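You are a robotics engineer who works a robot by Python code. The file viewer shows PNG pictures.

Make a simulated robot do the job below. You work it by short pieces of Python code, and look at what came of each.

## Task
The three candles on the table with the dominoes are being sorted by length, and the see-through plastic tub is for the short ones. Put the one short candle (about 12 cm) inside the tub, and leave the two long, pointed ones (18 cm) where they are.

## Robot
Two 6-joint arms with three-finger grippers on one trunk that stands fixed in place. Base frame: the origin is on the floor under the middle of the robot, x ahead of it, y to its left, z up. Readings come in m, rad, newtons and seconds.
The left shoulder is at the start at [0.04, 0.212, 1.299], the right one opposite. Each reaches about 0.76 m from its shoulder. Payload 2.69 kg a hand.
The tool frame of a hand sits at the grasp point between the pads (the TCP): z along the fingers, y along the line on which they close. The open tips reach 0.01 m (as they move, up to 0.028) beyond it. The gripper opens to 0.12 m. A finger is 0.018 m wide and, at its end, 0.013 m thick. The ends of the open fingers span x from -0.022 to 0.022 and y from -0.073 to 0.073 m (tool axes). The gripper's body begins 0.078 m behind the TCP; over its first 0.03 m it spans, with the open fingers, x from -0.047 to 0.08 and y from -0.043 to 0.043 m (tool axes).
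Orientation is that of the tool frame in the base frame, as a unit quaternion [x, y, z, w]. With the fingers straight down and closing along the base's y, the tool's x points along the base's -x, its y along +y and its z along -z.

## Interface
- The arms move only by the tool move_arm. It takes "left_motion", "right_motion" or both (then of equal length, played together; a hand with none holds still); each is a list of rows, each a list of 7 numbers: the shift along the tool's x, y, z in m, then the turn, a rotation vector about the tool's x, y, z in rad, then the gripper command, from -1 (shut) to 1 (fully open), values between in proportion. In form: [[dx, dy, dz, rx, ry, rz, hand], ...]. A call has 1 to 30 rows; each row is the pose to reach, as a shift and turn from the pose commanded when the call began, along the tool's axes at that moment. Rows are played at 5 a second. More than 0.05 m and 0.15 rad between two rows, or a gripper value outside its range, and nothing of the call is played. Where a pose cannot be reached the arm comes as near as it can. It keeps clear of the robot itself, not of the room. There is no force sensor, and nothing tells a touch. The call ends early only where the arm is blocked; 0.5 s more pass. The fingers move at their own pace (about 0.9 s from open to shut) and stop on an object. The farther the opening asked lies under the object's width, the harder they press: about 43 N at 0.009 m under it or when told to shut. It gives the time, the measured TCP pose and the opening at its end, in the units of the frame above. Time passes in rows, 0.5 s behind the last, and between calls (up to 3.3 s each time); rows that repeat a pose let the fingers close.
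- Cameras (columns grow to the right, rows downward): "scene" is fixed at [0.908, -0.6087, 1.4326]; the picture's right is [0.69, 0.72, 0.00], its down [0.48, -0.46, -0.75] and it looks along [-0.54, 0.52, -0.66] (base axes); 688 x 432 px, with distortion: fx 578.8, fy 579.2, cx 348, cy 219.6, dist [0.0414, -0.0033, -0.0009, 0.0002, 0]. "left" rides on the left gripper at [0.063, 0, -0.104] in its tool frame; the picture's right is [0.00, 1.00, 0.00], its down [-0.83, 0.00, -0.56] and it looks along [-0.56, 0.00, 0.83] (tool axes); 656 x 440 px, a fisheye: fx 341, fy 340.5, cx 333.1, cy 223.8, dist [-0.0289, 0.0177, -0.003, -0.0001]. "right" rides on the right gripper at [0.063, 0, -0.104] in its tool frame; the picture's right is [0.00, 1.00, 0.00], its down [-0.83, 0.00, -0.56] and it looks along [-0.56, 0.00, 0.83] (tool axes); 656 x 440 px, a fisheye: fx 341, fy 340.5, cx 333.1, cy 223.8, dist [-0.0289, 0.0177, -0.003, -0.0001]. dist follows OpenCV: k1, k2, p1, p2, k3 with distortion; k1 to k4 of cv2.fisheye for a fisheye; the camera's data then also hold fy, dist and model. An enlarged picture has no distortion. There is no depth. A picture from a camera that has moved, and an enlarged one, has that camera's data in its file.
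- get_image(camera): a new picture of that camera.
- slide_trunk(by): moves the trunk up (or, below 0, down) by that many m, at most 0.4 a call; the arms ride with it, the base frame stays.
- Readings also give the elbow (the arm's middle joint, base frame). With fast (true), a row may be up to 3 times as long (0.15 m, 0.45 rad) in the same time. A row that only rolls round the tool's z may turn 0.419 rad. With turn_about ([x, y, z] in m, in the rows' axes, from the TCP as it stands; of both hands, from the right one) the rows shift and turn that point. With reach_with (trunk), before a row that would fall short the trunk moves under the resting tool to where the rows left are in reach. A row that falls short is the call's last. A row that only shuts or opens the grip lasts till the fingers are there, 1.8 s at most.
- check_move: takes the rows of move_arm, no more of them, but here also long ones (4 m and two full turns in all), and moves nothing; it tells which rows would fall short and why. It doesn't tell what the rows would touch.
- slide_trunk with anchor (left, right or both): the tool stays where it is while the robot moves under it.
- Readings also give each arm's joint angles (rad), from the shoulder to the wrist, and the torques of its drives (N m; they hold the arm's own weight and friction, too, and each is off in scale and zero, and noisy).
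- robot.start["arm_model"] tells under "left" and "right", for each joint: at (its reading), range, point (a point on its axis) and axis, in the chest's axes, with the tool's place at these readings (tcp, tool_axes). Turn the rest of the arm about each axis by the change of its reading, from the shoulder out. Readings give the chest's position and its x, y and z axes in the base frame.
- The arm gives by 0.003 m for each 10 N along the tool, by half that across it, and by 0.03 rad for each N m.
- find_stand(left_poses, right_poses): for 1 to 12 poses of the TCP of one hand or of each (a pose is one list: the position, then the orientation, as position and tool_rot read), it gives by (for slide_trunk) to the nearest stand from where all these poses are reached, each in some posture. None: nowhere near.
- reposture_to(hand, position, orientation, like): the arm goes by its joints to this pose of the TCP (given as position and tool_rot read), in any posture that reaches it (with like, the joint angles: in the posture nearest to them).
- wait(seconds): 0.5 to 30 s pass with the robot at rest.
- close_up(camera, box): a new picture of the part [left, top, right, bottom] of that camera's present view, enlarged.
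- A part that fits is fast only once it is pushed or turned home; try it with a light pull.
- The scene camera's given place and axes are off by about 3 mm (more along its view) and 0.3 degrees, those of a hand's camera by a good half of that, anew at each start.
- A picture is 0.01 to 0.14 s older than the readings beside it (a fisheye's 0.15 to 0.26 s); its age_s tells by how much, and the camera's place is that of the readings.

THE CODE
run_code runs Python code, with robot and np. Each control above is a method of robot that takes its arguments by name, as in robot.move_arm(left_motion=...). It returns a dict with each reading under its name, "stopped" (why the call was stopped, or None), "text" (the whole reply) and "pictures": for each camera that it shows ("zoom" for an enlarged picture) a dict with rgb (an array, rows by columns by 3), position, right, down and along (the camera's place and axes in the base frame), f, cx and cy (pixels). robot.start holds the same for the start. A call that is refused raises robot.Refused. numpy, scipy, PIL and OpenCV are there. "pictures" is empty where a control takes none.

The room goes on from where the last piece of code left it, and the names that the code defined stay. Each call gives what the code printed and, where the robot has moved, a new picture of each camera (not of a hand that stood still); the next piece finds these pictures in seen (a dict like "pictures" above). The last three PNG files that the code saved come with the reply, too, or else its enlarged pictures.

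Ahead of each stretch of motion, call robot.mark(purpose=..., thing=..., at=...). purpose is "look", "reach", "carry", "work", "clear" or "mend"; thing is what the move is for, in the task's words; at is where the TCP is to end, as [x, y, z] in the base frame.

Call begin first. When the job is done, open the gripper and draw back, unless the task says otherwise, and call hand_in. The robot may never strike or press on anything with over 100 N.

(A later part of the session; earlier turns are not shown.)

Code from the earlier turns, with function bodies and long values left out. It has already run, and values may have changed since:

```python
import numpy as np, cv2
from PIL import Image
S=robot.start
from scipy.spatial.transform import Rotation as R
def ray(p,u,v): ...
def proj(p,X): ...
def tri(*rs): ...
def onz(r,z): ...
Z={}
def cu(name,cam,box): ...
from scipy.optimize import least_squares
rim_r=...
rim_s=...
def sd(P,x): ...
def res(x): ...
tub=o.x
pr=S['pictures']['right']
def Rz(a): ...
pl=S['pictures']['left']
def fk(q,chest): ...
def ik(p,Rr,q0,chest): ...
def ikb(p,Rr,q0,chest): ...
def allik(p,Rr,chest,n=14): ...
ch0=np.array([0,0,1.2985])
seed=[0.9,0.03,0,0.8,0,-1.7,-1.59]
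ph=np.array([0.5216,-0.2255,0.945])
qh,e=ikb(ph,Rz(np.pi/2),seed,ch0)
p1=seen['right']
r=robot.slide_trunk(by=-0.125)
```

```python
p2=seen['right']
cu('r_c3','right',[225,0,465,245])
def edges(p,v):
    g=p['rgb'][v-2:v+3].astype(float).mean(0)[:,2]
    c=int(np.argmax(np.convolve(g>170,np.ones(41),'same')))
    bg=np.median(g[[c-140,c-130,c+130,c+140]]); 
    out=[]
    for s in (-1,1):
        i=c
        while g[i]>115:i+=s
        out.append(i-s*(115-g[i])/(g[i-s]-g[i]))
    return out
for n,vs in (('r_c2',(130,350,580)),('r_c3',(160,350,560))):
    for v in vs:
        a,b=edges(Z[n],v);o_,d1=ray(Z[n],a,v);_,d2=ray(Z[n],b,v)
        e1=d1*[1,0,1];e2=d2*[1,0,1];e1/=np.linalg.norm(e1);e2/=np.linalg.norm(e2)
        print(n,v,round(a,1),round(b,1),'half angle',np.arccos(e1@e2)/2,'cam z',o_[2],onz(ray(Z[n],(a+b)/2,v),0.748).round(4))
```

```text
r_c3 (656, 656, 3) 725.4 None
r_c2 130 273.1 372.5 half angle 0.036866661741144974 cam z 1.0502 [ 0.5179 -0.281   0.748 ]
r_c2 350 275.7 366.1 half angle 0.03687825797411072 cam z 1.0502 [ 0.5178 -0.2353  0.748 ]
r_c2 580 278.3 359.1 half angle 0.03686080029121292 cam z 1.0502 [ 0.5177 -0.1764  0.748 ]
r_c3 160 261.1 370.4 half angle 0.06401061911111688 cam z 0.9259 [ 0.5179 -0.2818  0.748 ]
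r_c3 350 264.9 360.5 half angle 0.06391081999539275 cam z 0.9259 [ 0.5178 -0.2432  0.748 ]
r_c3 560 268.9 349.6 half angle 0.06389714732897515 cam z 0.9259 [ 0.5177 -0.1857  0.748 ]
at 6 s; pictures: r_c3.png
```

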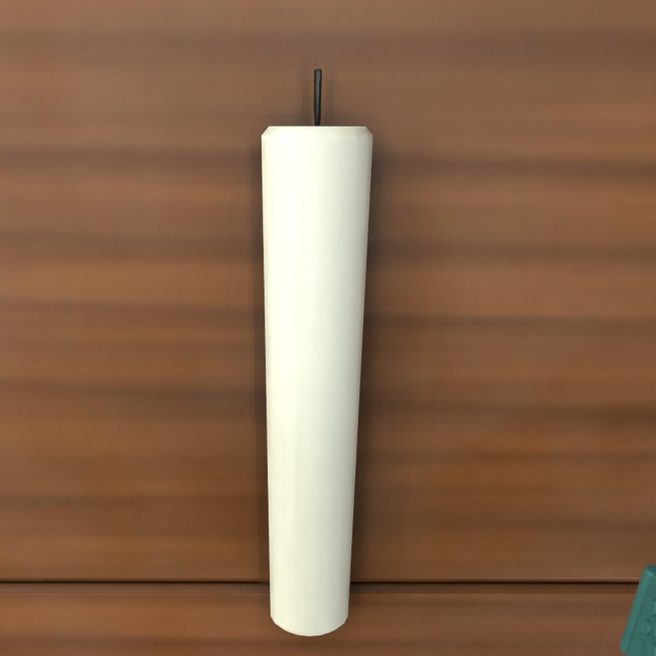

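```python
pl2=seen['left'];ps=seen['scene'];ps0=S['pictures']['scene']
xs=np.arange(0.38,0.90,0.0005);ys=np.arange(-0.40,0.14,0.0005)
def ortho(p,z):
    X,Y=np.meshgrid(xs,ys,indexing='ij')
    uv=proj(p,np.stack([X.ravel(),Y.ravel(),np.full(X.size,z)],1)).reshape(len(xs),len(ys),2).astype(np.float32)
    return cv2.remap(p['rgb'],uv[...,0],uv[...,1],cv2.INTER_CUBIC)
views={'s':ps0,'r0':pr,'r1':p1,'r2':p2,'l0':pl,'l1':pl2}
O={k:ortho(p,0.742) for k,p in views.items()}
im=np.vstack([np.hstack([O[k] for k in ('s','r0','r1')]),np.hstack([O[k] for k in ('r2','l0','l1')])])
Image.fromarray(im).resize((im.shape[1]//2,im.shape[0]//2),Image.LANCZOS).save('ortho.png')
cu('r_d','right',[0,10,140,185])
cu('s_d','scene',[385,335,505,432])
```

```text
r_d (656, 656, 3) 325.6 None
s_d (433, 688, 3) 2600.5 None
at 6 s; pictures: ortho.png, r_d.png, s_d.png
```

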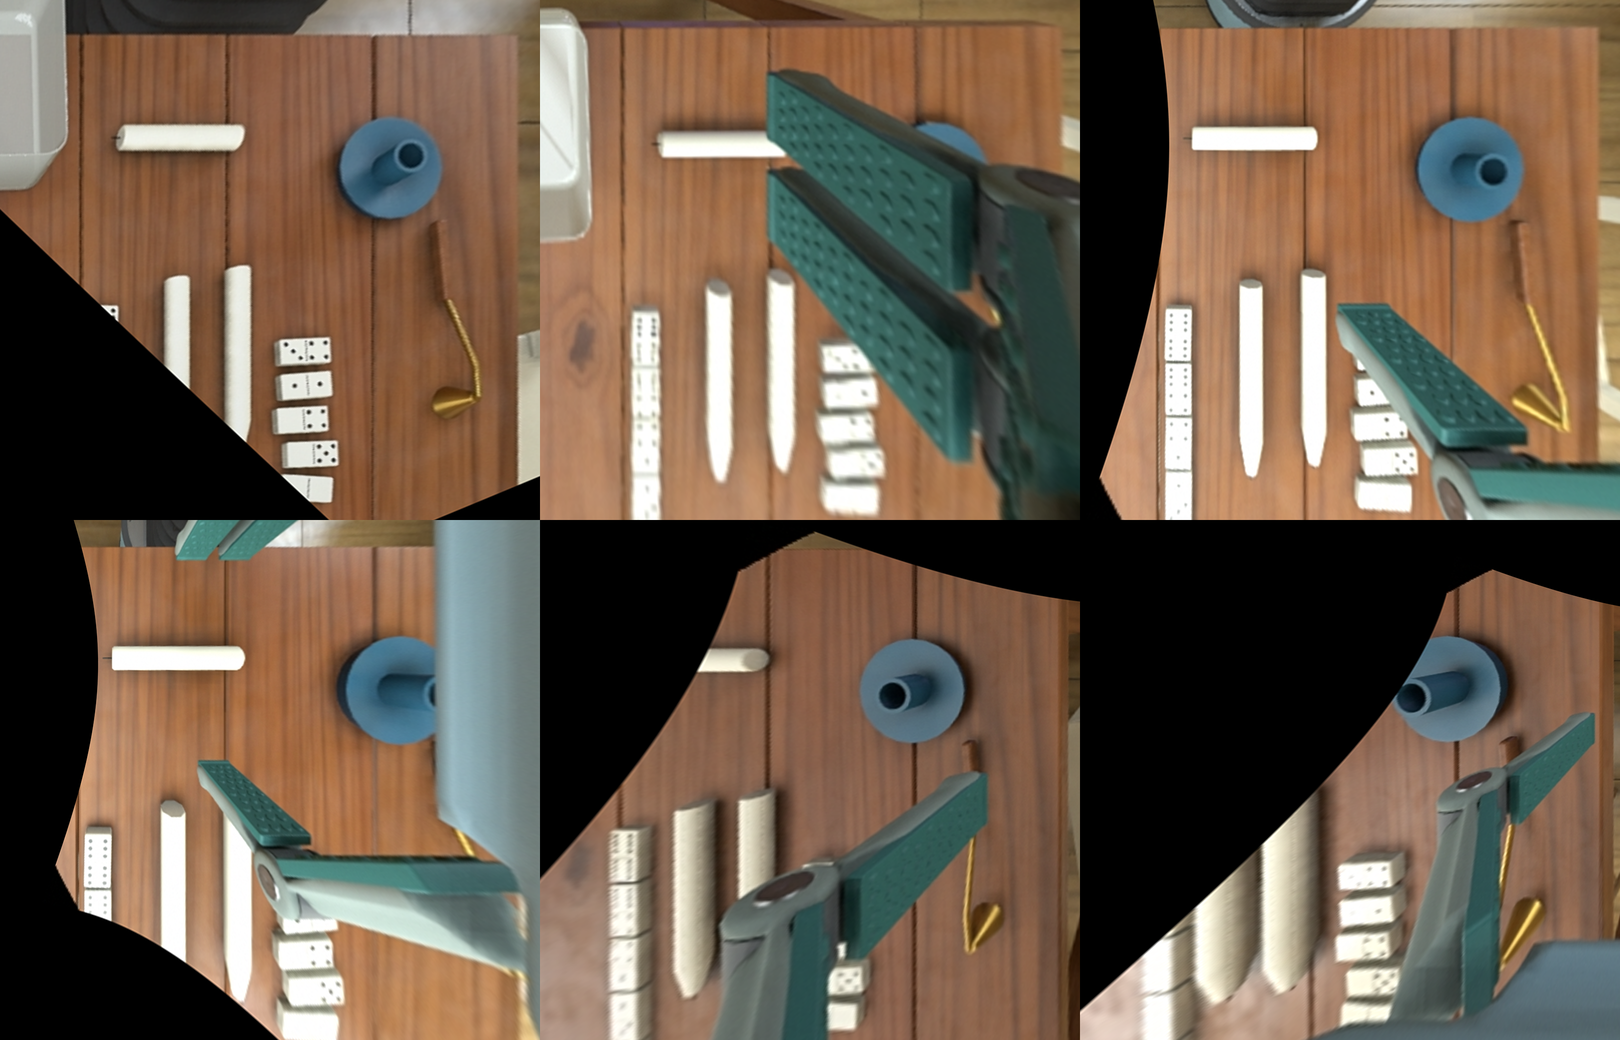

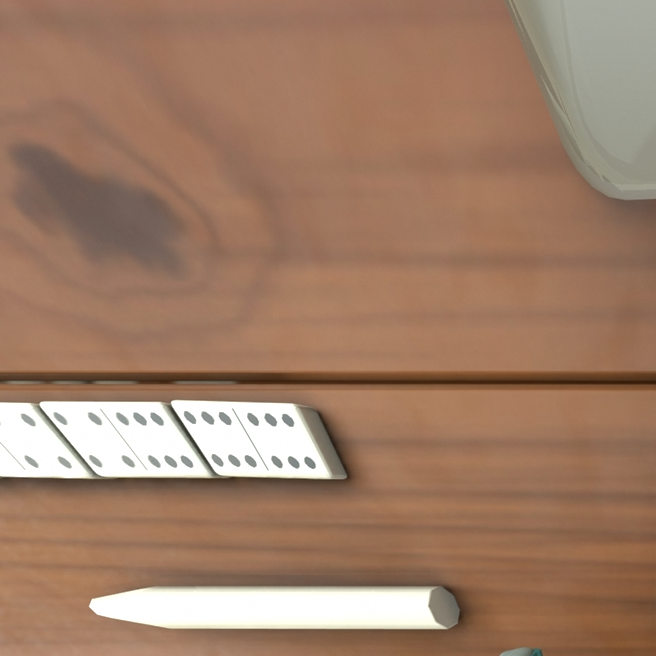

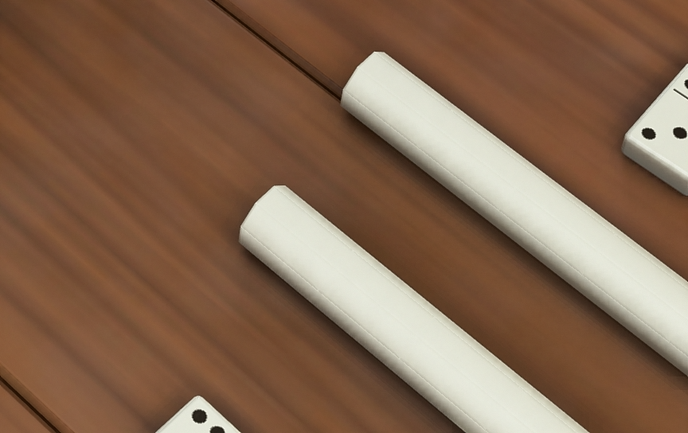

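```python
def prof(p,z,x0,x1,yy):
    X,Y=np.meshgrid(np.linspace(x0,x1,30),yy,indexing='ij')
    uv=proj(p,np.stack([X.ravel(),Y.ravel(),np.full(X.size,z)],1)).reshape(30,len(yy),2).astype(np.float32)
    return cv2.remap(p['rgb'].astype(np.float32),uv[...,0],uv[...,1],cv2.INTER_CUBIC)[...,0].mean(0)
z0=0.742
G={}
for k,p in views.items():
    for gi,(yc,x0,x1) in enumerate([(-0.32,0.58,0.66),(-0.173,0.56,0.62) if k!='r0' else (-0.173,0.415,0.44),(-0.026,0.43,0.48) if k!='r0' else (-0.026,0.42,0.46)]):
        if (k,gi) in [('l1',0),('l1',1),('l0',0),('r1',0),('r2',0)]: continue
        if k=='s' and gi==0: x0,x1=0.45,0.55
        if k=='l1': x0,x1=0.44,0.48
        yy=np.arange(yc-0.01,yc+0.01,0.0001);g=prof(p,z0,x0,x1,yy)
        w=np.clip(np.median(g)-g-0.4*(np.median(g)-g.min()),0,None);y=(w*yy).sum()/w.sum()
        G[k,gi]=y;print(k,gi,round(y,4),'slope',round((y-p['position'][1])/(z0-p['position'][2]),2))
# joint fit of points with camera errors
allv=dict(views);allv.update(Z)
cam={'s':'s','s_c':'s','s_t':'s','s_l':'s','s_d':'s','r0':'r','r1':'r','r2':'r','r_c':'r','r_t':'r','r_c2':'r','r_c3':'r','r_d':'r','l0':'l','l1':'l','l_c':'l'}
shot={'s':0,'s_c':0,'s_t':0,'s_l':0,'s_d':0,'r0':1,'r_c':1,'r_t':1,'r1':2,'r_c2':2,'r2':3,'r_c3':3,'r_d':3,'l0':4,'l_c':4,'l1':5}
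obs={'tip':[('s_c',163,365),('r_c',74,341),('r_c2',324,46),('r_c3',318,70)],
 'pip':[('s_d',199,416),('r_d',309,463)],
 'end':[('l_c',249,347)],
 'hold':[('s',460,252.5),('r1',308.5,285.5),('l0',97.5,120),('l1',9,176)]}
def adj(k,x):
    p=dict(allv[k]);ci='srl'.index(cam[k]);B=np.stack([p['right'],p['down'],p['along']],1)
    e=x[6*ci:6*ci+6]+x[18+6*shot[k]:24+6*shot[k]]
    p['position']=p['position']+B@e[:3];B=B@R.from_rotvec(e[3:]).as_matrix()
    p['right'],p['down'],p['along']=B.T;return p
sig=np.r_[[.002,.002,.004,.003,.003,.003],[.0012,.0012,.002,.0018,.0018,.0018]*2,[1e-5]*6,[.0005,.0005,.0006,.001,.001,.001]*5]
def dist(r,X): return np.cross(X-r[0],r[1])
def f(x):
    out=list(x[:54]/sig);tip,pip,hold=x[54:57],x[57:60],x[60:63];zt=x[63];gy=x[64:67];yend=x[67];xe=x[68]
    for n,X,s in (('tip',tip,.0004),('pip',pip,.0004),('hold',hold,.001),('end',np.array([tip[0],yend,tip[2]]),.001)):
        for k,u,v in obs[n]: out+=list(dist(ray(adj(k,x),u,v),X)/s)
    for (k,gi),y in G.items():
        uv=proj(views[k],[0.55 if gi<2 else 0.45,y,z0])[0]
        out.append((onz(ray(adj(k,x),*uv),zt-0.0005)[1]-gy[gi])/0.0008)
    for k,u,v in [('r_t',50,122),('r_t',620,125),('s_t',0,405),('s_t',100,333),('s_t',550,32)]:
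        out.append((onz(ray(adj(k,x),u,v),zt)[0]-xe)/0.0012)
    for k in ('r1','r2'):
        uv=proj(views[k],[0.408 if k=='r1' else 0.407,-0.22,z0])[0];out.append((onz(ray(adj(k,x),*uv),zt)[0]-xe)/0.0012)
    out.append((tip[2]-zt-0.011)/0.0004)
    out.append((onz(ray(adj('r_c3',x),319,632),tip[2]+0.011)[1]-yend)/0.001)
    for k,a in (('r_c2',0.03687),('r_c3',0.06394)):
        out.append(((adj(k,x)['position'][2]-tip[2])*np.sin(a)-x[69])/0.00006)
    return np.array(out)
x0=np.r_[np.zeros(54),0.518,-0.293,0.753,0.69,-0.29,0.75,0.55,-0.01,0.78,0.742,-0.32,-0.173,-0.026,-0.17,0.409,0.011]
o=least_squares(f,x0,x_scale=0.001);X=o.x
C=np.linalg.inv(o.jac.T@o.jac)
print('cost',2*o.cost,'table z',X[63],np.sqrt(C[63,63]),'tip',X[54:57],'end y',X[67],'edge',X[68],'r',X[69]);print((X[:18]*1000).round(1))
def res2(x):
    P=np.array([onz(ray(adj('r_t',X),*u),x[6]) for u in rim_r]+[onz(ray(adj('s_t',X),*u),x[6]) for u in rim_s]);return sd(P,x)
o2=least_squares(res2,tub);print('tub',o2.x.round(4),np.abs(o2.fun).max())
```

```text
s 0 -0.3192 slope -0.42
s 1 -0.1732 slope -0.63
s 2 -0.0261 slope -0.84
r0 0 -0.3177 slope -0.22
r0 1 -0.171 slope -0.57
r0 2 -0.0232 slope -0.92
r1 1 -0.1754 slope -0.37
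r1 2 -0.0274 slope -0.85
r2 1 -0.1752 slope -0.61
r2 2 -0.0255 slope -1.43
l0 1 -0.1725 slope 1.25
l0 2 -0.0252 slope 0.77
l1 2 -0.0248 slope 1.29
cost 21.636721854030924 table z 0.742233321647079 0.001405788365276593 tip [ 0.5197304  -0.29405914  0.75321924] end y -0.1717976880897383 edge 0.41068089116310985 r 0.010866184070805637
[-0.9 -1.2  1.3  1.3 -3.4 -0.3 -1.6  0.4  3.   0.1 -0.7  0.4 -0.4  0.7
 -0.2  0.3  0.  -0.8]
tub [ 0.4803 -0.427   0.0892  0.0644  0.0189  0.024   0.8118] 0.0015333452856007117
at 6 s; pictures: none, as the robot has not moved
```

```python
cur_p=np.array([0.522,-0.2255,0.8195]);cur_R=Rz(np.pi/2)
def g(w): return float(np.clip(2*w/0.12-1,-1,1))
def rows(W):
    return [[*cur_R.inv().apply(np.array(p)-cur_p),*(cur_R.inv()*Rr).as_rotvec(),h] for p,Rr,h in W]
def go(W,**kw):
    global cur_p,cur_R
    r=robot.move_arm(right_motion=[[float(v) for v in x] for x in rows(W)],**kw)
    cur_p=np.array(W[-1][0],float);cur_R=W[-1][1];print(r['stopped']);print(r['text']);return r
pg=np.array([0.5187,-0.229,0.774])
W=[(cur_p+(pg-cur_p)*t,cur_R,g(0.05)) for t in (0.15,0.42,0.7,0.9,1.0)]
print(robot.check_move(right_motion=rows(W))['text'])
robot.mark(purpose='reach',thing='short candle',at=pg.tolist())
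r=go(W)
```

```text
every row is in reach
None
time: 7.1
left_position: [0.5514, 0.2118, 0.8212]
left_tool_rot: [0.0, 1.0, 0.0, 0.0]
left_opening: 0.1202
left_joint angles: [1.082, 0.0, 0.0, 0.532, -0.002, -1.613, -0.002]
left_joint torques: [15.53, 1.72, -0.83, 4.95, -0.25, 0.08, 0.21]
left_elbow: [0.313, 0.21, 1.0601]
right_position: [0.5182, -0.229, 0.7718]
right_tool_rot: [-0.707, 0.707, 0.0, -0.001]
right_opening: 0.0501
right_joint angles: [0.852, 0.035, 0.0, 0.806, 0.021, -1.66, -1.595]
right_joint torques: [14.18, 0.11, 0.53, 4.31, -0.03, 0.08, 0.06]
right_elbow: [0.2792, -0.2227, 0.9989]
right joints allow a turn about the tool's z of: [4.538, -1.396]
trunk travel left (down, up): [-0.3, 0.197]
chest position: [-0.0001, 0.0003, 1.1722]
chest axes: [[1.0, 0.0, -0.0003], [0.0, 1.0, 0.0], [0.0003, 0.0, 1.0]]
at 7 s; pictures: scene, right
```

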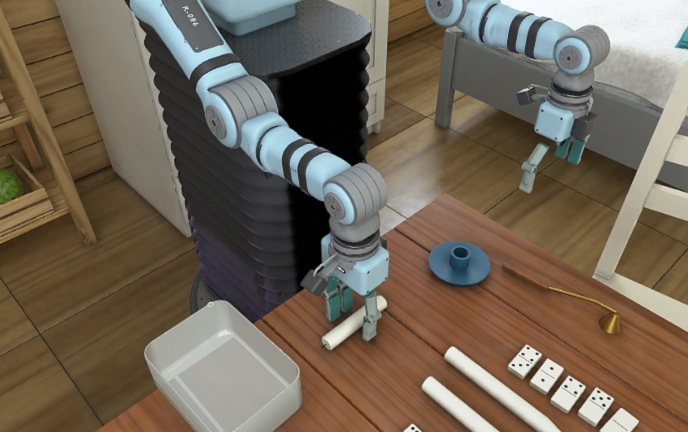

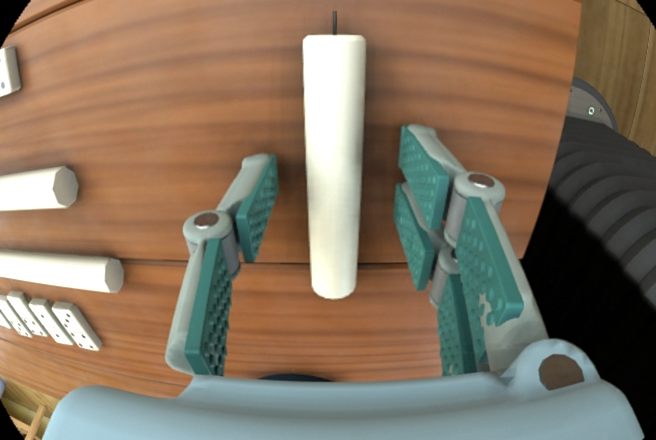

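```python
cu('s_g','scene',[305,275,410,360])
cu('r_g','right',[225,100,455,300])
p3=seen['right']
# thumb tip inner edge
for u in [(275,155),(277,190)]:
    o_,d=ray(p3,*u);print(o_+d*((0.5182+0.025)-o_[0])/d[0])
for u in [(402,127),(399,165),(396,184),(394,220)]:
    o_,d=ray(p3,*u);print(o_+d*((0.5182-0.025)-o_[0])/d[0])
```

```text
s_g (433, 688, 3) 2958.9 None
r_g (656, 656, 3) 885.1 None
[ 0.5432     -0.23698255  0.74566835]
[ 0.5432     -0.22104625  0.74761528]
[ 0.4932     -0.25422766  0.75965943]
[ 0.4932     -0.23900907  0.76045719]
[ 0.4932     -0.22970877  0.75843397]
[ 0.4932     -0.21493238  0.76233687]
at 7 s; pictures: s_g.png, r_g.png
```

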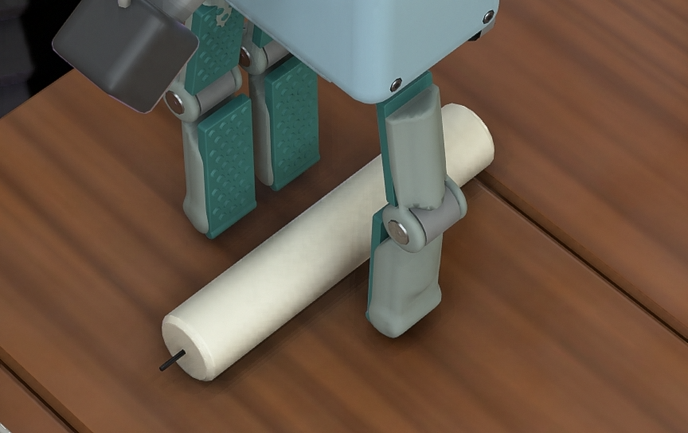

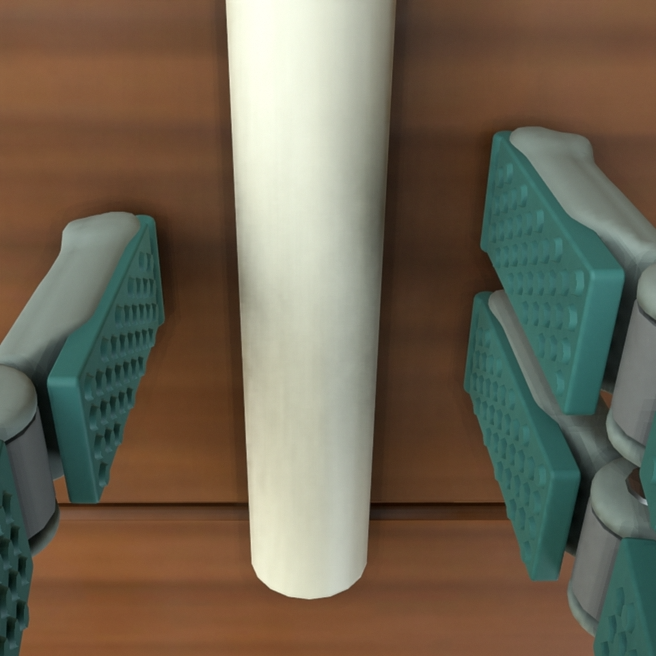

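```python
allv.update(Z);cam.update({'s_g':'s','r_g':'r'});shot.update({'s_g':0,'r_g':0})
for a,b in [((210,238),(497,133)),((256,205),(481,248)),((275,190),(476,294)),((319,160),(464,387))]:
    print(tri(ray(adj('s_g',X),*a),ray(adj('r_g',X),*b)))
allv['r3']=p3;cam['r3']='r';shot['r3']=0
print('wick',tri(ray(adj('s_g',X),161,369),ray(adj('r3',X),335,11)))
```

```text
(array([ 0.49203964, -0.24999863,  0.74726848]), [0.0004, 0.0004])
(array([ 0.4925647 , -0.23214492,  0.74786594]), [0.0004, 0.0004])
(array([ 0.49268748, -0.22455004,  0.74861827]), [0.0005, 0.0005])
(array([ 0.4929055 , -0.20668916,  0.7482178 ]), [0.0007, 0.0007])
wick (array([ 0.51985866, -0.29427165,  0.75319882]), [0.0001, 0.0001])
at 7 s; pictures: none, as the robot has not moved
```

```python
cur_p=np.array([0.5182,-0.229,0.772])
GC=g(0.016)
r=go([(cur_p+[0.0005,0,0],cur_R,GC)]*3)
```

```text
None
time: 8.0
left_position: [0.5514, 0.2117, 0.8211]
left_tool_rot: [0.0, 1.0, 0.0, 0.0]
left_opening: 0.1202
left_joint angles: [1.082, 0.0, 0.0, 0.531, -0.002, -1.613, -0.002]
left_joint torques: [15.27, 1.82, -0.91, 5.37, -0.27, 0.05, 0.22]
left_elbow: [0.313, 0.21, 1.0601]
right_position: [0.5186, -0.2288, 0.7723]
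right_tool_rot: [-0.707, 0.707, 0.0, -0.001]
right_opening: 0.022
right_joint angles: [0.855, 0.035, 0.0, 0.803, 0.021, -1.66, -1.595]
right_joint torques: [14.26, 0.07, 0.68, 4.7, 0.03, 0.0, 0.03]
right_elbow: [0.2801, -0.2215, 1.0013]
right joints allow a turn about the tool's z of: [4.538, -1.396]
trunk travel left (down, up): [-0.3, 0.197]
chest position: [-0.0001, 0.0003, 1.1722]
chest axes: [[1.0, 0.0, -0.0003], [0.0, 1.0, 0.0], [0.0003, 0.0, 1.0]]
at 8 s; pictures: scene, right
```

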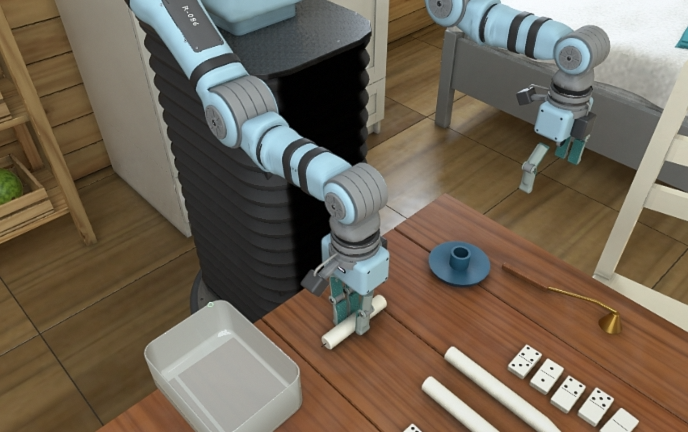

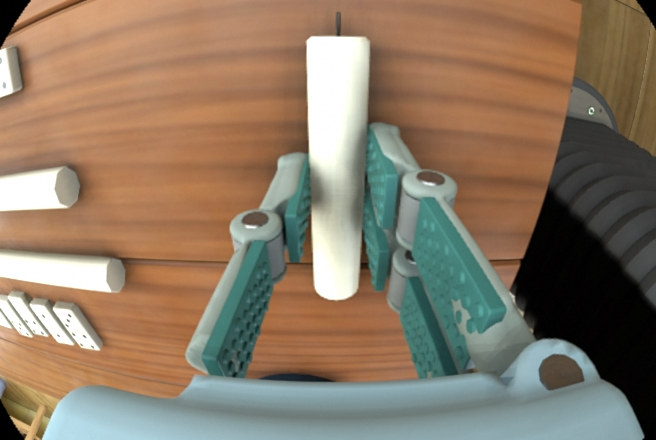

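```python
from scipy.interpolate import PchipInterpolator
K=np.array([[0,0.5187,-0.229,0.772,90],[1,0.5187,-0.229,0.785,90],[2,0.521,-0.230,0.812,88],[3,0.525,-0.236,0.84,82],[4,0.528,-0.250,0.859,74],[6,0.527,-0.295,0.867,58],[9,0.512,-0.362,0.868,34],[12,0.492,-0.414,0.866,10],[13,0.487,-0.424,0.861,3.5],[14,0.485,-0.427,0.853,1.4]])
sp=PchipInterpolator(K[:,0],K[:,1:])
W=[(sp(t)[:3],Rz(np.radians(sp(t)[3])),GC) for t in range(1,15)]
ch=np.array([0,0,1.1722]);q=np.array(r['right_joint angles']);pp,pR=cur_p,cur_R
for p,Rr,_ in W:
    q,e=ikb(p,Rr,q,ch);print(p.round(3),q.round(2),round(e,4),round(np.linalg.norm(p-pp),3),round((pR.inv()*Rr).magnitude(),3));pp,pR=p,Rr
ck=robot.check_move(right_motion=rows(W+[([0.485,-0.427,0.776],W[-1][1],GC)]))['text'];print(ck)
if 'every row is in reach' in ck:
    robot.mark(purpose='carry',thing='short candle',at=[0.485,-0.427,0.776])
    r=go(W)
```

```text
[ 0.519 -0.229  0.785] [ 0.85  0.04  0.    0.86  0.02 -1.71 -1.59] 0.0 0.013 0.0
[ 0.521 -0.23   0.812] [ 0.87  0.04  0.    0.92  0.03 -1.8  -1.56] 0.0 0.027 0.035
[ 0.525 -0.236  0.84 ] [ 0.92  0.05  0.    0.95  0.03 -1.87 -1.46] 0.0 0.029 0.105
[ 0.528 -0.25   0.859] [ 0.95  0.08  0.    0.96  0.05 -1.91 -1.34] 0.0 0.024 0.14
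[ 0.528 -0.271  0.865] [ 0.97  0.13  0.    0.95  0.08 -1.92 -1.23] 0.0 0.022 0.14
[ 0.527 -0.295  0.867] [ 0.98  0.18  0.    0.92  0.11 -1.91 -1.13] 0.0 0.024 0.14
[ 0.524 -0.318  0.868] [ 0.98  0.23  0.    0.91  0.14 -1.9  -1.02] 0.0 0.023 0.14
[ 0.518 -0.341  0.868] [ 0.97  0.28  0.    0.91  0.17 -1.9  -0.92] 0.0 0.024 0.14
[ 0.512 -0.362  0.868] [ 0.97  0.33  0.    0.91  0.2  -1.9  -0.81] 0.0 0.022 0.14
[ 0.506 -0.381  0.868] [ 0.96  0.38  0.    0.91  0.22 -1.89 -0.69] 0.0 0.021 0.143
[ 0.498 -0.399  0.867] [ 0.95  0.42  0.    0.91  0.25 -1.89 -0.57] 0.0 0.019 0.143
[ 0.492 -0.414  0.866] [ 0.94  0.45  0.    0.91  0.28 -1.88 -0.46] 0.0 0.016 0.132
[ 0.487 -0.424  0.861] [ 0.92  0.48  0.    0.9   0.29 -1.87 -0.36] 0.0 0.012 0.113
[ 0.485 -0.427  0.853] [ 0.91  0.48  0.    0.89  0.3  -1.85 -0.33] 0.0 0.009 0.037
every row is in reach
None
time: 11.2
left_position: [0.5514, 0.2116, 0.8211]
left_tool_rot: [0.0, 1.0, 0.001, 0.0]
left_opening: 0.1202
left_joint angles: [1.082, 0.0, 0.0, 0.531, 0.0, -1.613, -0.002]
left_joint torques: [15.2, 1.46, -0.91, 5.42, -0.27, 0.04, 0.22]
left_elbow: [0.313, 0.21, 1.0601]
right_position: [0.4843, -0.4254, 0.8538]
right_tool_rot: [-0.011, 1.0, 0.0, 0.0]
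right_opening: 0.016
right_joint angles: [0.897, 0.483, 0.0, 0.918, 0.307, -1.859, -0.323]
right_joint torques: [12.69, 4.95, 0.64, 4.64, 0.03, -0.06, -0.01]
right_elbow: [0.2618, -0.3462, 1.0338]
right joints allow a turn about the tool's z of: [3.316, -2.618]
trunk travel left (down, up): [-0.3, 0.197]
chest position: [-0.0001, 0.0, 1.1722]
chest axes: [[1.0, 0.0, -0.0002], [0.0, 1.0, 0.0003], [0.0002, -0.0003, 1.0]]
at 11 s; pictures: scene, right
```

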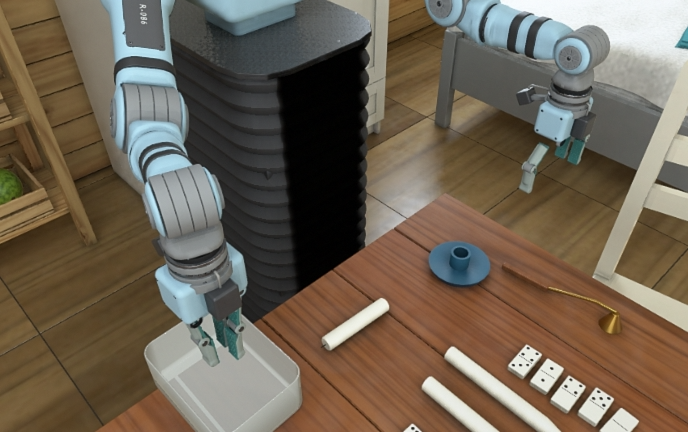

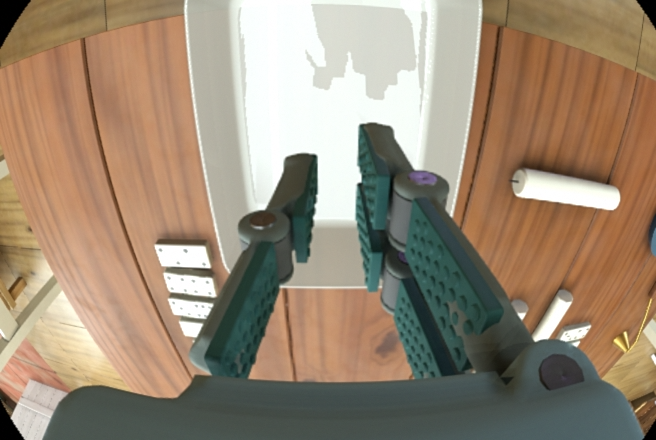

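```python
p4=seen['right']
cu('s_c4','scene',[305,280,405,360])
cu('r_c4','right',[500,140,635,240])
cu('s_f4','scene',[170,300,270,380])
import os;print(os.listdir('.'))
```

```text
s_c4 (433, 688, 3) 3144.2 None
r_c4 (656, 656, 3) 863.7 None
s_f4 (433, 688, 3) 3144.2 None
['now.json', '.link', 'r_c4.png', 's_f4.png', 's_g.png', 'ortho.png', 's_c4.png', '.new', 'right_0.png', '.mark', 'scene_0.png', 'left_0.png', 'r_c3.png', '.shown', 's_d.png', 'r_c.png', 'r_d.png', 'r_c2.png', 's_l.png', 'r_t.png', 'printed.txt', 'r_g.png', 'pics', 's_t.png', 's_c.png', 'l_c.png']
at 11 s; pictures: s_c4.png, r_c4.png, s_f4.png
```

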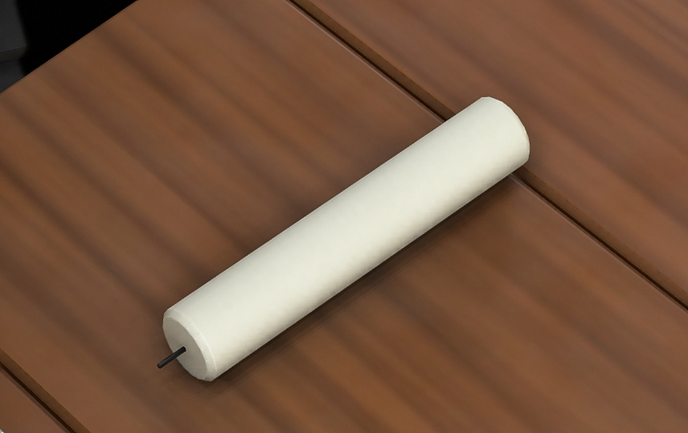

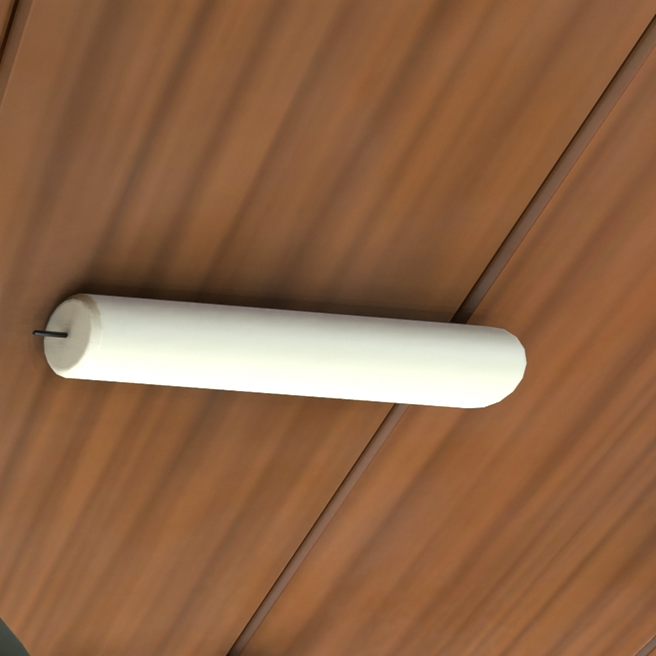

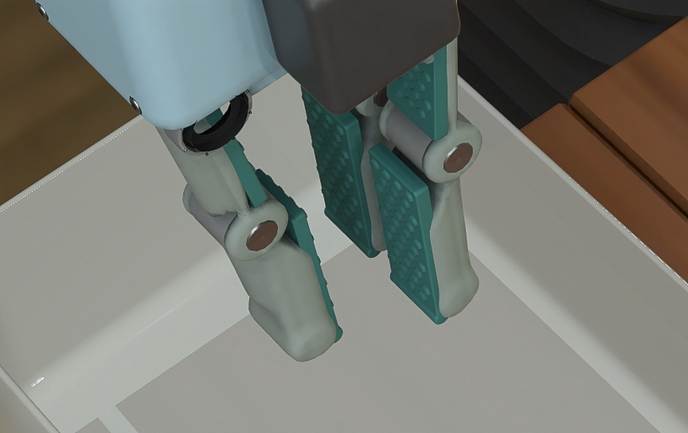

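```python
allv.update(Z)
for k in ('s_c4','s_f4'): cam[k]='s';shot[k]=0
cam['r_c4']='r';shot['r_c4']=0
A=lambda k:adj(k,X)
print('wick tip',tri(ray(A('s_c4'),159,366),ray(A('r_c4'),33,333)))
print('wick base',tri(ray(A('s_c4'),184,349),ray(A('r_c4'),66,335)))
# axis from silhouette midlines
for a,b in [((130,297),(110,382)),((480,324),(460,407))]:
    d=ray(A('r_c4'),*a)[1]+ray(A('r_c4'),*b)[1];print('axis',onz((A('r_c4')['position'],d),0.7532))
print('far end now',onz(ray(A('s_c4'),506,130),0.7532),'before',onz(ray(A('s_c'),493,116),0.7532))
cu('r_f4','right',[225,100,455,300]);allv.update(Z);cam['r_f4']='r';shot['r_f4']=0
print(sorted(os.listdir('pics')))
```

```text
wick tip (array([ 0.51841202, -0.29555778,  0.75012093]), [0.0017, 0.0017])
wick base (array([ 0.51876913, -0.28686758,  0.74997487]), [0.0014, 0.0014])
axis [ 0.51817068 -0.27631132  0.7532    ]
axis [ 0.5230225  -0.18114658  0.7532    ]
far end now [ 0.52674521 -0.1717534   0.7532    ] before [ 0.52068481 -0.17070102  0.7532    ]
r_f4 (656, 656, 3) 885.1 None
['000_left.json', '000_left.png', '000_right.json', '000_right.png', '000_scene.json', '000_scene.png', '001_left.json', '001_left.png', '001_right.json', '001_right.png', '001_scene.json', '001_scene.png', '002_zoom.json', '002_zoom.png', '003_zoom.json', '003_zoom.png', '004_zoom.json', '004_zoom.png', '005_zoom.json', '005_zoom.png', '006_zoom.json', '006_zoom.png', '007_zoom.json', '007_zoom.png', '010_left.json', '010_left.png', '010_right.json', '010_right.png', '010_scene.json', '010_scene.png', '016_left.json', '016_left.png', '016_right.json', '016_right.png', '016_scene.json', '016_scene.png', '018_left.json', '018_left.png', '018_right.json', '018_right.png', '018_scene.json', '018_scene.png', '019_zoom.json', '019_zoom.png', '021_left.json',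 '021_left.png', '021_right.json', '021_right.png', '021_scene.json', '021_scene.png', '022_zoom.json', '022_zoom.png', '023_zoom.json', '023_zoom.png', '024_zoom.json', '024_zoom.png', '027_left.json', '027_left.png', '027_right.json', '027_right.png', '027_scene.json', '027_scene.png', '028_zoom.json', '028_zoom.png', '029_zoom.json', '029_zoom.png', '031_left.json', '031_left.png', '031_right.json', '031_right.png', '031_scene.json', '031_scene.png', '034_left.json', '034_left.png', '034_right.json', '034_right.png', '034_scene.json', '034_scene.png', '035_zoom.json', '035_zoom.png', '036_zoom.json', '036_zoom.png', '037_zoom.json', '037_zoom.png', '038_zoom.json', '038_zoom.png']
at 11 s; pictures: r_f4.png
```

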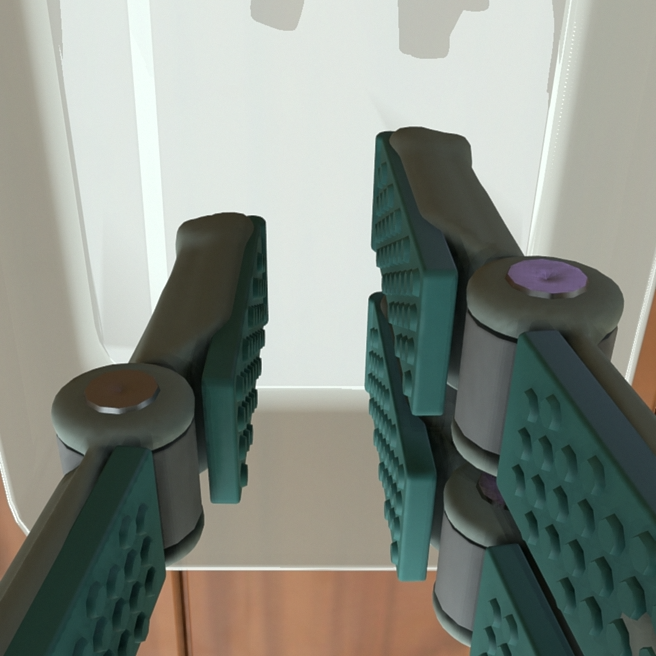

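```python
a=np.array(Image.open('pics/031_right.png').convert('RGB'));b=p4['rgb'];c=p3['rgb']
crop=lambda im:np.array(Image.fromarray(im[100:320,240:440]).resize((600,660),Image.BICUBIC))
Image.fromarray(np.hstack([crop(c),crop(a),crop(b)])).save('cmp.png')
s1=np.array(Image.open('pics/031_scene.png').convert('RGB'));s0=np.array(Image.open('pics/027_scene.png').convert('RGB'))
cr=lambda im:np.array(Image.fromarray(im[275:360,305:405]).resize((800,680),Image.BICUBIC))
Image.fromarray(np.hstack([cr(s0),cr(s1)])).save('cmp2.png')
print(tri(ray(A('s_f4'),441,323),ray(A('r_f4'),373,248)),tri(ray(A('s_f4'),390,279),ray(A('r_f4'),373,248)),tri(ray(A('s_f4'),441,323),ray(A('r_f4'),365,387)))
```

```text
(array([ 0.48997814, -0.41249635,  0.80650452]), [0.0038, 0.0038]) (array([ 0.48232333, -0.41638251,  0.82213648]), [0.0013, 0.0013]) (array([ 0.50505174, -0.41680583,  0.82879416]), [0.001, 0.001])
at 11 s; pictures: cmp.png, cmp2.png
```

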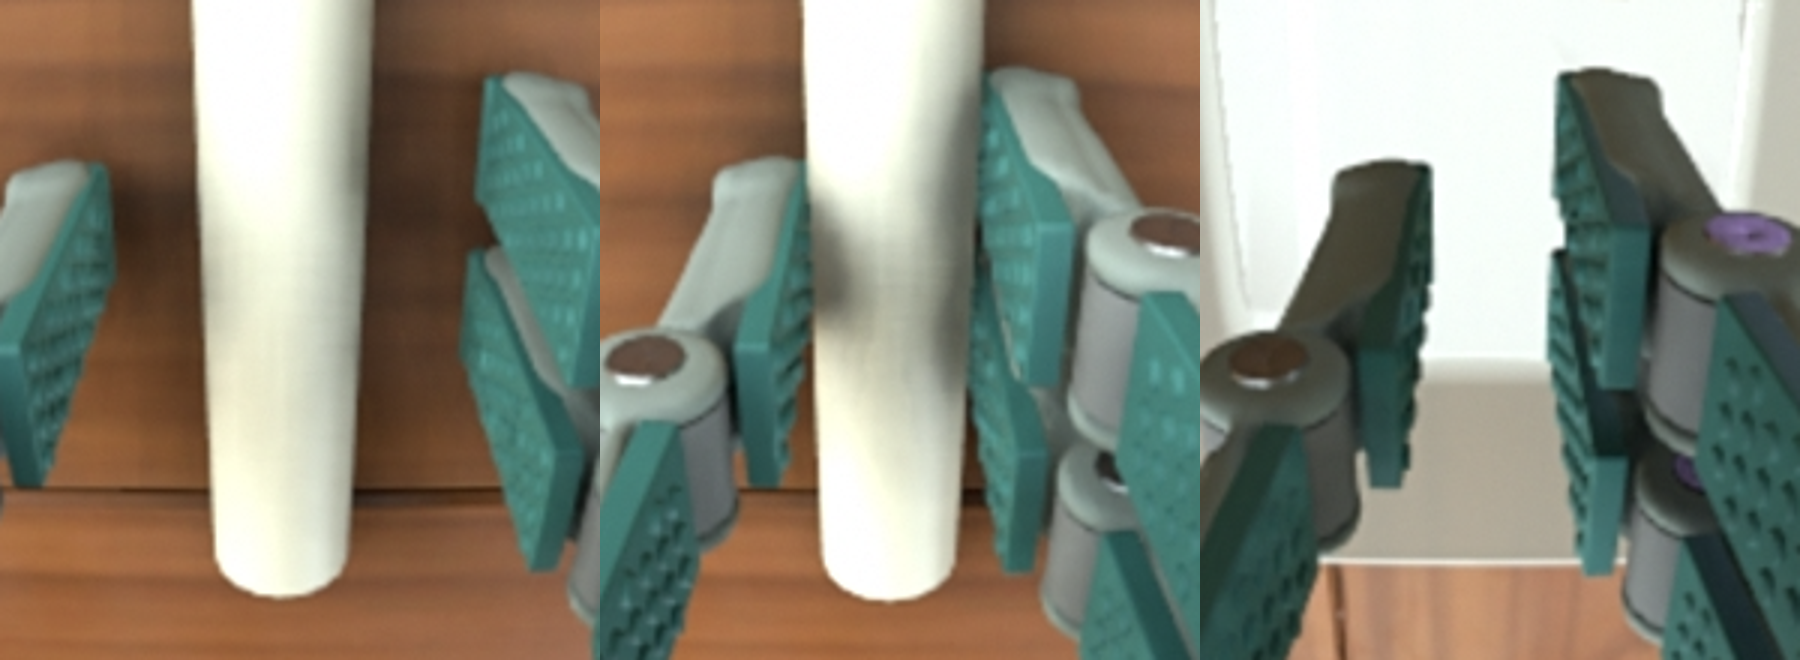

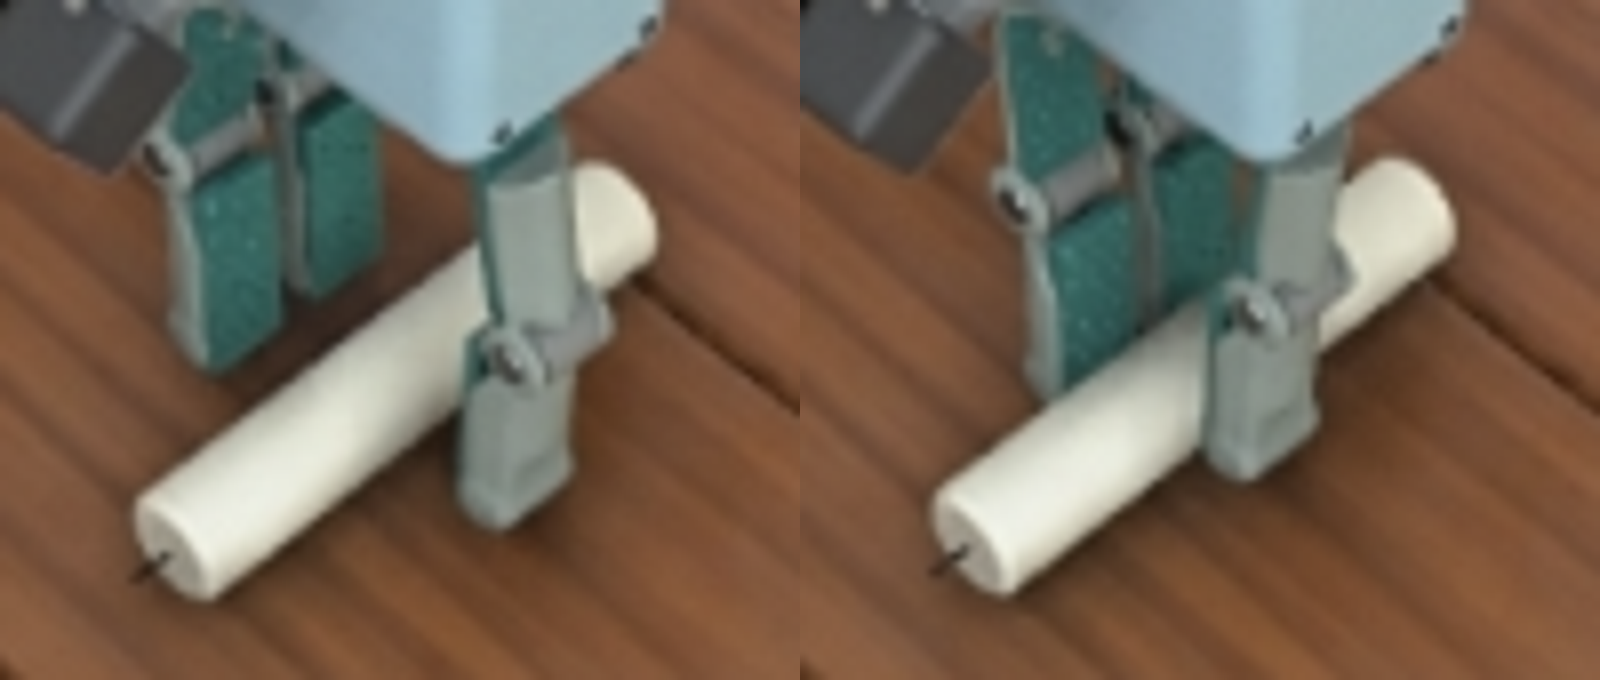

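```python
pg=np.array([0.5215,-0.2295,0.769])
K=np.array([[0,0.485,-0.427,0.853,1.4],[1,0.488,-0.421,0.859,6],[2,0.494,-0.408,0.863,14],[5,0.512,-0.345,0.864,39],[8,0.523,-0.275,0.856,64],[10,0.523,-0.240,0.835,80],[11,0.522,-0.232,0.815,85.5],[12,0.5215,-0.2295,0.793,87.2],[13,0.5215,-0.2295,0.777,87.2],[14,*pg,87.2]])
sp=PchipInterpolator(K[:,0],K[:,1:])
W=[(sp(t)[:3],Rz(np.radians(sp(t)[3])),g(0.05)) for t in range(1,15)]
ck=robot.check_move(right_motion=rows(W))['text'];print(ck)
if 'every row is in reach' in ck:
    robot.mark(purpose='mend',thing='short candle',at=pg.tolist())
    r=go(W)
    cu('s_g2','scene',[305,275,410,360]);cu('r_g2','right',[225,100,455,300])
```

```text
every row is in reach
None
time: 14.5
left_position: [0.5514, 0.2118, 0.8209]
left_tool_rot: [0.0, 1.0, 0.001, 0.0]
left_opening: 0.1202
left_joint angles: [1.082, 0.0, 0.0, 0.531, -0.002, -1.613, -0.002]
left_joint torques: [15.98, 2.08, -0.87, 5.15, -0.27, 0.05, 0.21]
left_elbow: [0.313, 0.21, 1.0601]
right_position: [0.5221, -0.2293, 0.7702]
right_tool_rot: [-0.69, 0.724, 0.002, 0.002]
right_opening: 0.0498
right_joint angles: [0.866, 0.038, 0.0, 0.761, 0.028, -1.628, -1.548]
right_joint torques: [14.09, -0.07, 0.38, 4.85, 0.05, -0.03, 0.08]
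right_elbow: [0.2805, -0.2205, 1.0048]
right joints allow a turn about the tool's z of: [4.538, -1.396]
trunk travel left (down, up): [-0.3, 0.197]
chest position: [0.0, 0.0002, 1.1722]
chest axes: [[1.0, 0.0, -0.0003], [0.0, 1.0, 0.0001], [0.0003, -0.0001, 1.0]]
s_g2 (433, 688, 3) 2958.9 None
r_g2 (656, 656, 3) 885.1 None
at 14 s; pictures: scene, right, s_g2.png, r_g2.png
```

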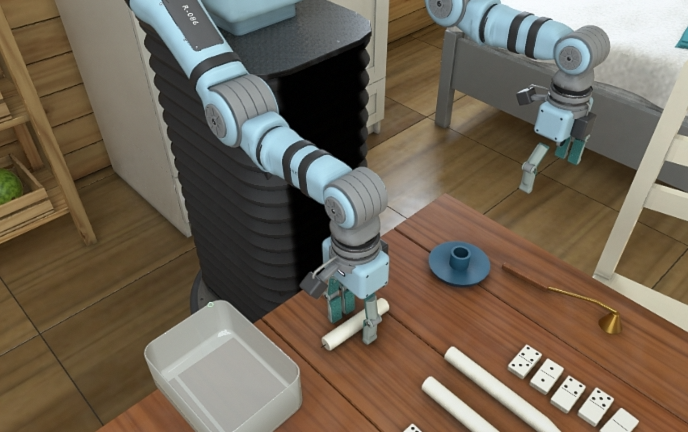

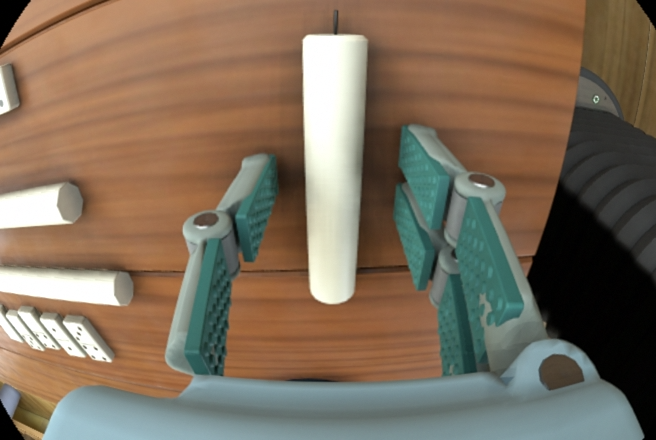

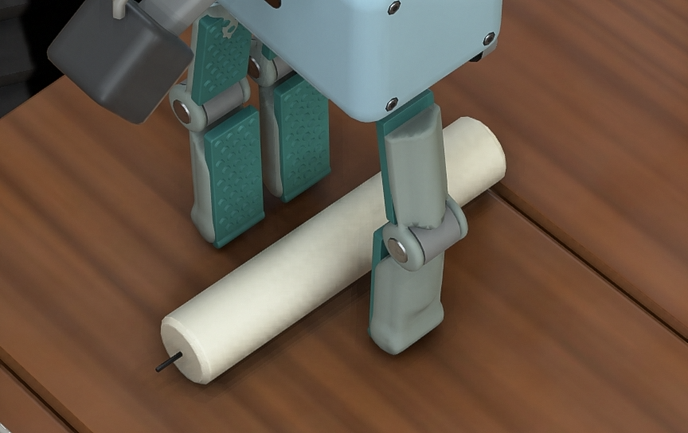

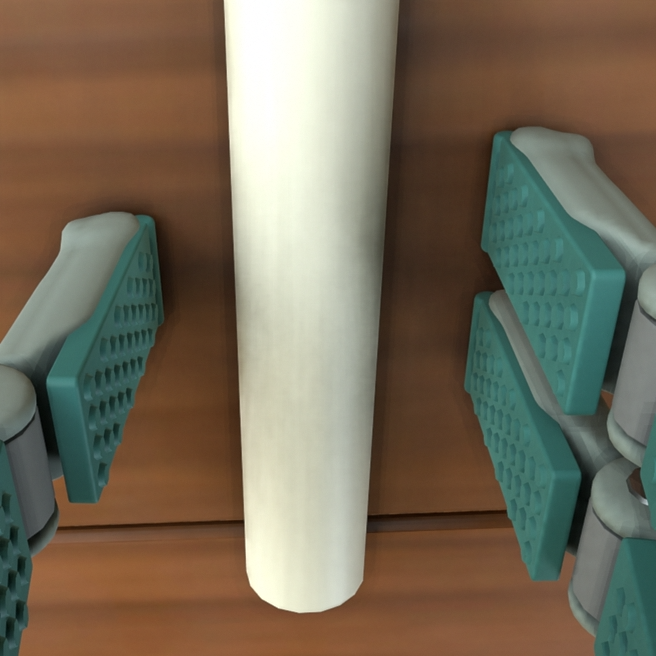

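```python
allv.update(Z);cam.update({'s_g2':'s','r_g2':'r'});shot.update({'s_g2':0,'r_g2':0})
def edges2(p,v,c=310):
    gg=p['rgb'][v-2:v+3].astype(float).mean(0)[:,2];out=[]
    for s in (-1,1):
        i=c
        while gg[i]>80:i+=s
        out.append(i-s*(80-gg[i])/(gg[i-s]-gg[i]))
    return out
for n in ('r_g','r_g2'):
    p=Z[n];Bt=np.stack([[0,1,0],[-0.83,0,-0.558],[-0.558,0,0.83]],1)
    for v in (20,90,450,550):
        a,b=edges2(p,v)
        ds=[Bt@np.array([(u-p['cx'])/p['f'],(v-p['cy'])/p['f'],1]) for u in (a,b)]
        an=[np.arctan2(d[1],d[2]) for d in ds];h=(an[1]-an[0])/2;D=0.01085/np.sin(h)
        print(n,v,round(a,1),round(b,1),'axis tool z',round(D*np.cos(np.mean(an))-0.104,4),'y',round(D*np.sin(np.mean(an)),4))
for a,b in [((217,248),(497,133)),((265,217),(481,248)),((284,202),(476,294)),((330,172),(464,387))]:
    print(tri(ray(A('s_g2'),*a),ray(A('r_g2'),*b)))
allv['r5']=seen['right'];cam['r5']='r';shot['r5']=0
print('wick',tri(ray(A('s_g2'),157,370),ray(A('r5'),336,10)))
```

```text
r_g 20 225.7 391.5 axis tool z 0.0204 y 0.0003
r_g 90 228.9 386.9 axis tool z 0.0211 y 0.0002
r_g 450 245.6 371.8 axis tool z 0.0179 y 0.0004
r_g 550 249.9 366.9 axis tool z 0.0172 y 0.0004
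r_g2 20 223.6 397.1 axis tool z 0.0149 y 0.0005
r_g2 90 226.4 392.2 axis tool z 0.0153 y 0.0004
r_g2 450 240.9 370.5 axis tool z 0.0148 y -0.0001
r_g2 550 244.4 364.6 axis tool z 0.0139 y -0.0003
(array([ 0.49247674, -0.24832981,  0.74139407]), [0.0, 0.0])
(array([ 0.49352552, -0.22986521,  0.74095082]), [0.0001, 0.0001])
(array([ 0.49409747, -0.22252523,  0.74236274]), [0.0002, 0.0002])
(array([ 0.49515525, -0.2045028 ,  0.74235567]), [0.0004, 0.0004])
wick (array([ 0.51805227, -0.29467082,  0.75132329]), [0.0005, 0.0005])
at 14 s; pictures: none, as the robot has not moved
```

```python
robot.mark(purpose='mend',thing='short candle',at=cur_p.tolist())
GC=-1.0
r=go([(cur_p,cur_R,GC)]*2)
if r['right_opening']>0.015:
    robot.mark(purpose='carry',thing='short candle',at=[0.485,-0.427,0.772])
    r=go([(cur_p+[0,0,dz],cur_R,GC) for dz in (0.006,0.02,0.04)])
    cu('s_g3','scene',[305,255,410,360]);cu('r_g3','right',[225,100,455,300])
```

```text
None
time: 15.4
left_position: [0.5514, 0.2117, 0.821]
left_tool_rot: [0.0, 1.0, 0.0, 0.0]
left_opening: 0.1202
left_joint angles: [1.082, 0.0, 0.0, 0.531, -0.002, -1.613, -0.002]
left_joint torques: [15.41, 1.63, -0.85, 5.26, -0.26, 0.05, 0.19]
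left_elbow: [0.313, 0.21, 1.0601]
right_position: [0.5224, -0.2292, 0.7701]
right_tool_rot: [-0.69, 0.724, 0.002, 0.002]
right_opening: 0.0215
right_joint angles: [0.869, 0.038, 0.0, 0.756, 0.028, -1.625, -1.548]
right_joint torques: [13.99, 0.39, 0.59, 4.79, 0.03, 0.06, 0.02]
right_elbow: [0.2814, -0.2218, 1.0045]
right joints allow a turn about the tool's z of: [4.538, -1.396]
trunk travel left (down, up): [-0.3, 0.197]
chest position: [0.0, 0.0003, 1.1722]
chest axes: [[1.0, 0.0, -0.0003], [0.0, 1.0, 0.0], [0.0003, 0.0, 1.0]]
None
time: 16.5
left_position: [0.5514, 0.2118, 0.8211]
left_tool_rot: [0.0, 1.0, 0.0, 0.0]
left_opening: 0.1202
left_joint angles: [1.082, 0.0, 0.0, 0.531, -0.002, -1.613, -0.002]
left_joint torques: [14.97, 1.8, -0.92, 5.58, -0.26, 0.04, 0.21]
left_elbow: [0.313, 0.21, 1.0601]
right_position: [0.5227, -0.2289, 0.8116]
right_tool_rot: [-0.69, 0.724, 0.002, 0.002]
right_opening: 0.0215
right_joint angles: [0.88, 0.04, 0.0, 0.908, 0.03, -1.787, -1.546]
right_joint torques: [14.01, 0.89, 0.56, 4.83, 0.04, -0.08, 0.0]
right_elbow: [0.2851, -0.2222, 1.0082]
right joints allow a turn about the tool's z of: [4.538, -1.396]
trunk travel left (down, up): [-0.3, 0.197]
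chest position: [-0.0001, 0.0003, 1.1722]
chest axes: [[1.0, 0.0, -0.0003], [0.0, 1.0, 0.0], [0.0003, 0.0, 1.0]]
s_g3 (433, 688, 3) 2394.4 None
r_g3 (656, 656, 3) 885.1 None
at 16 s; pictures: scene, right, s_g3.png, r_g3.png
```

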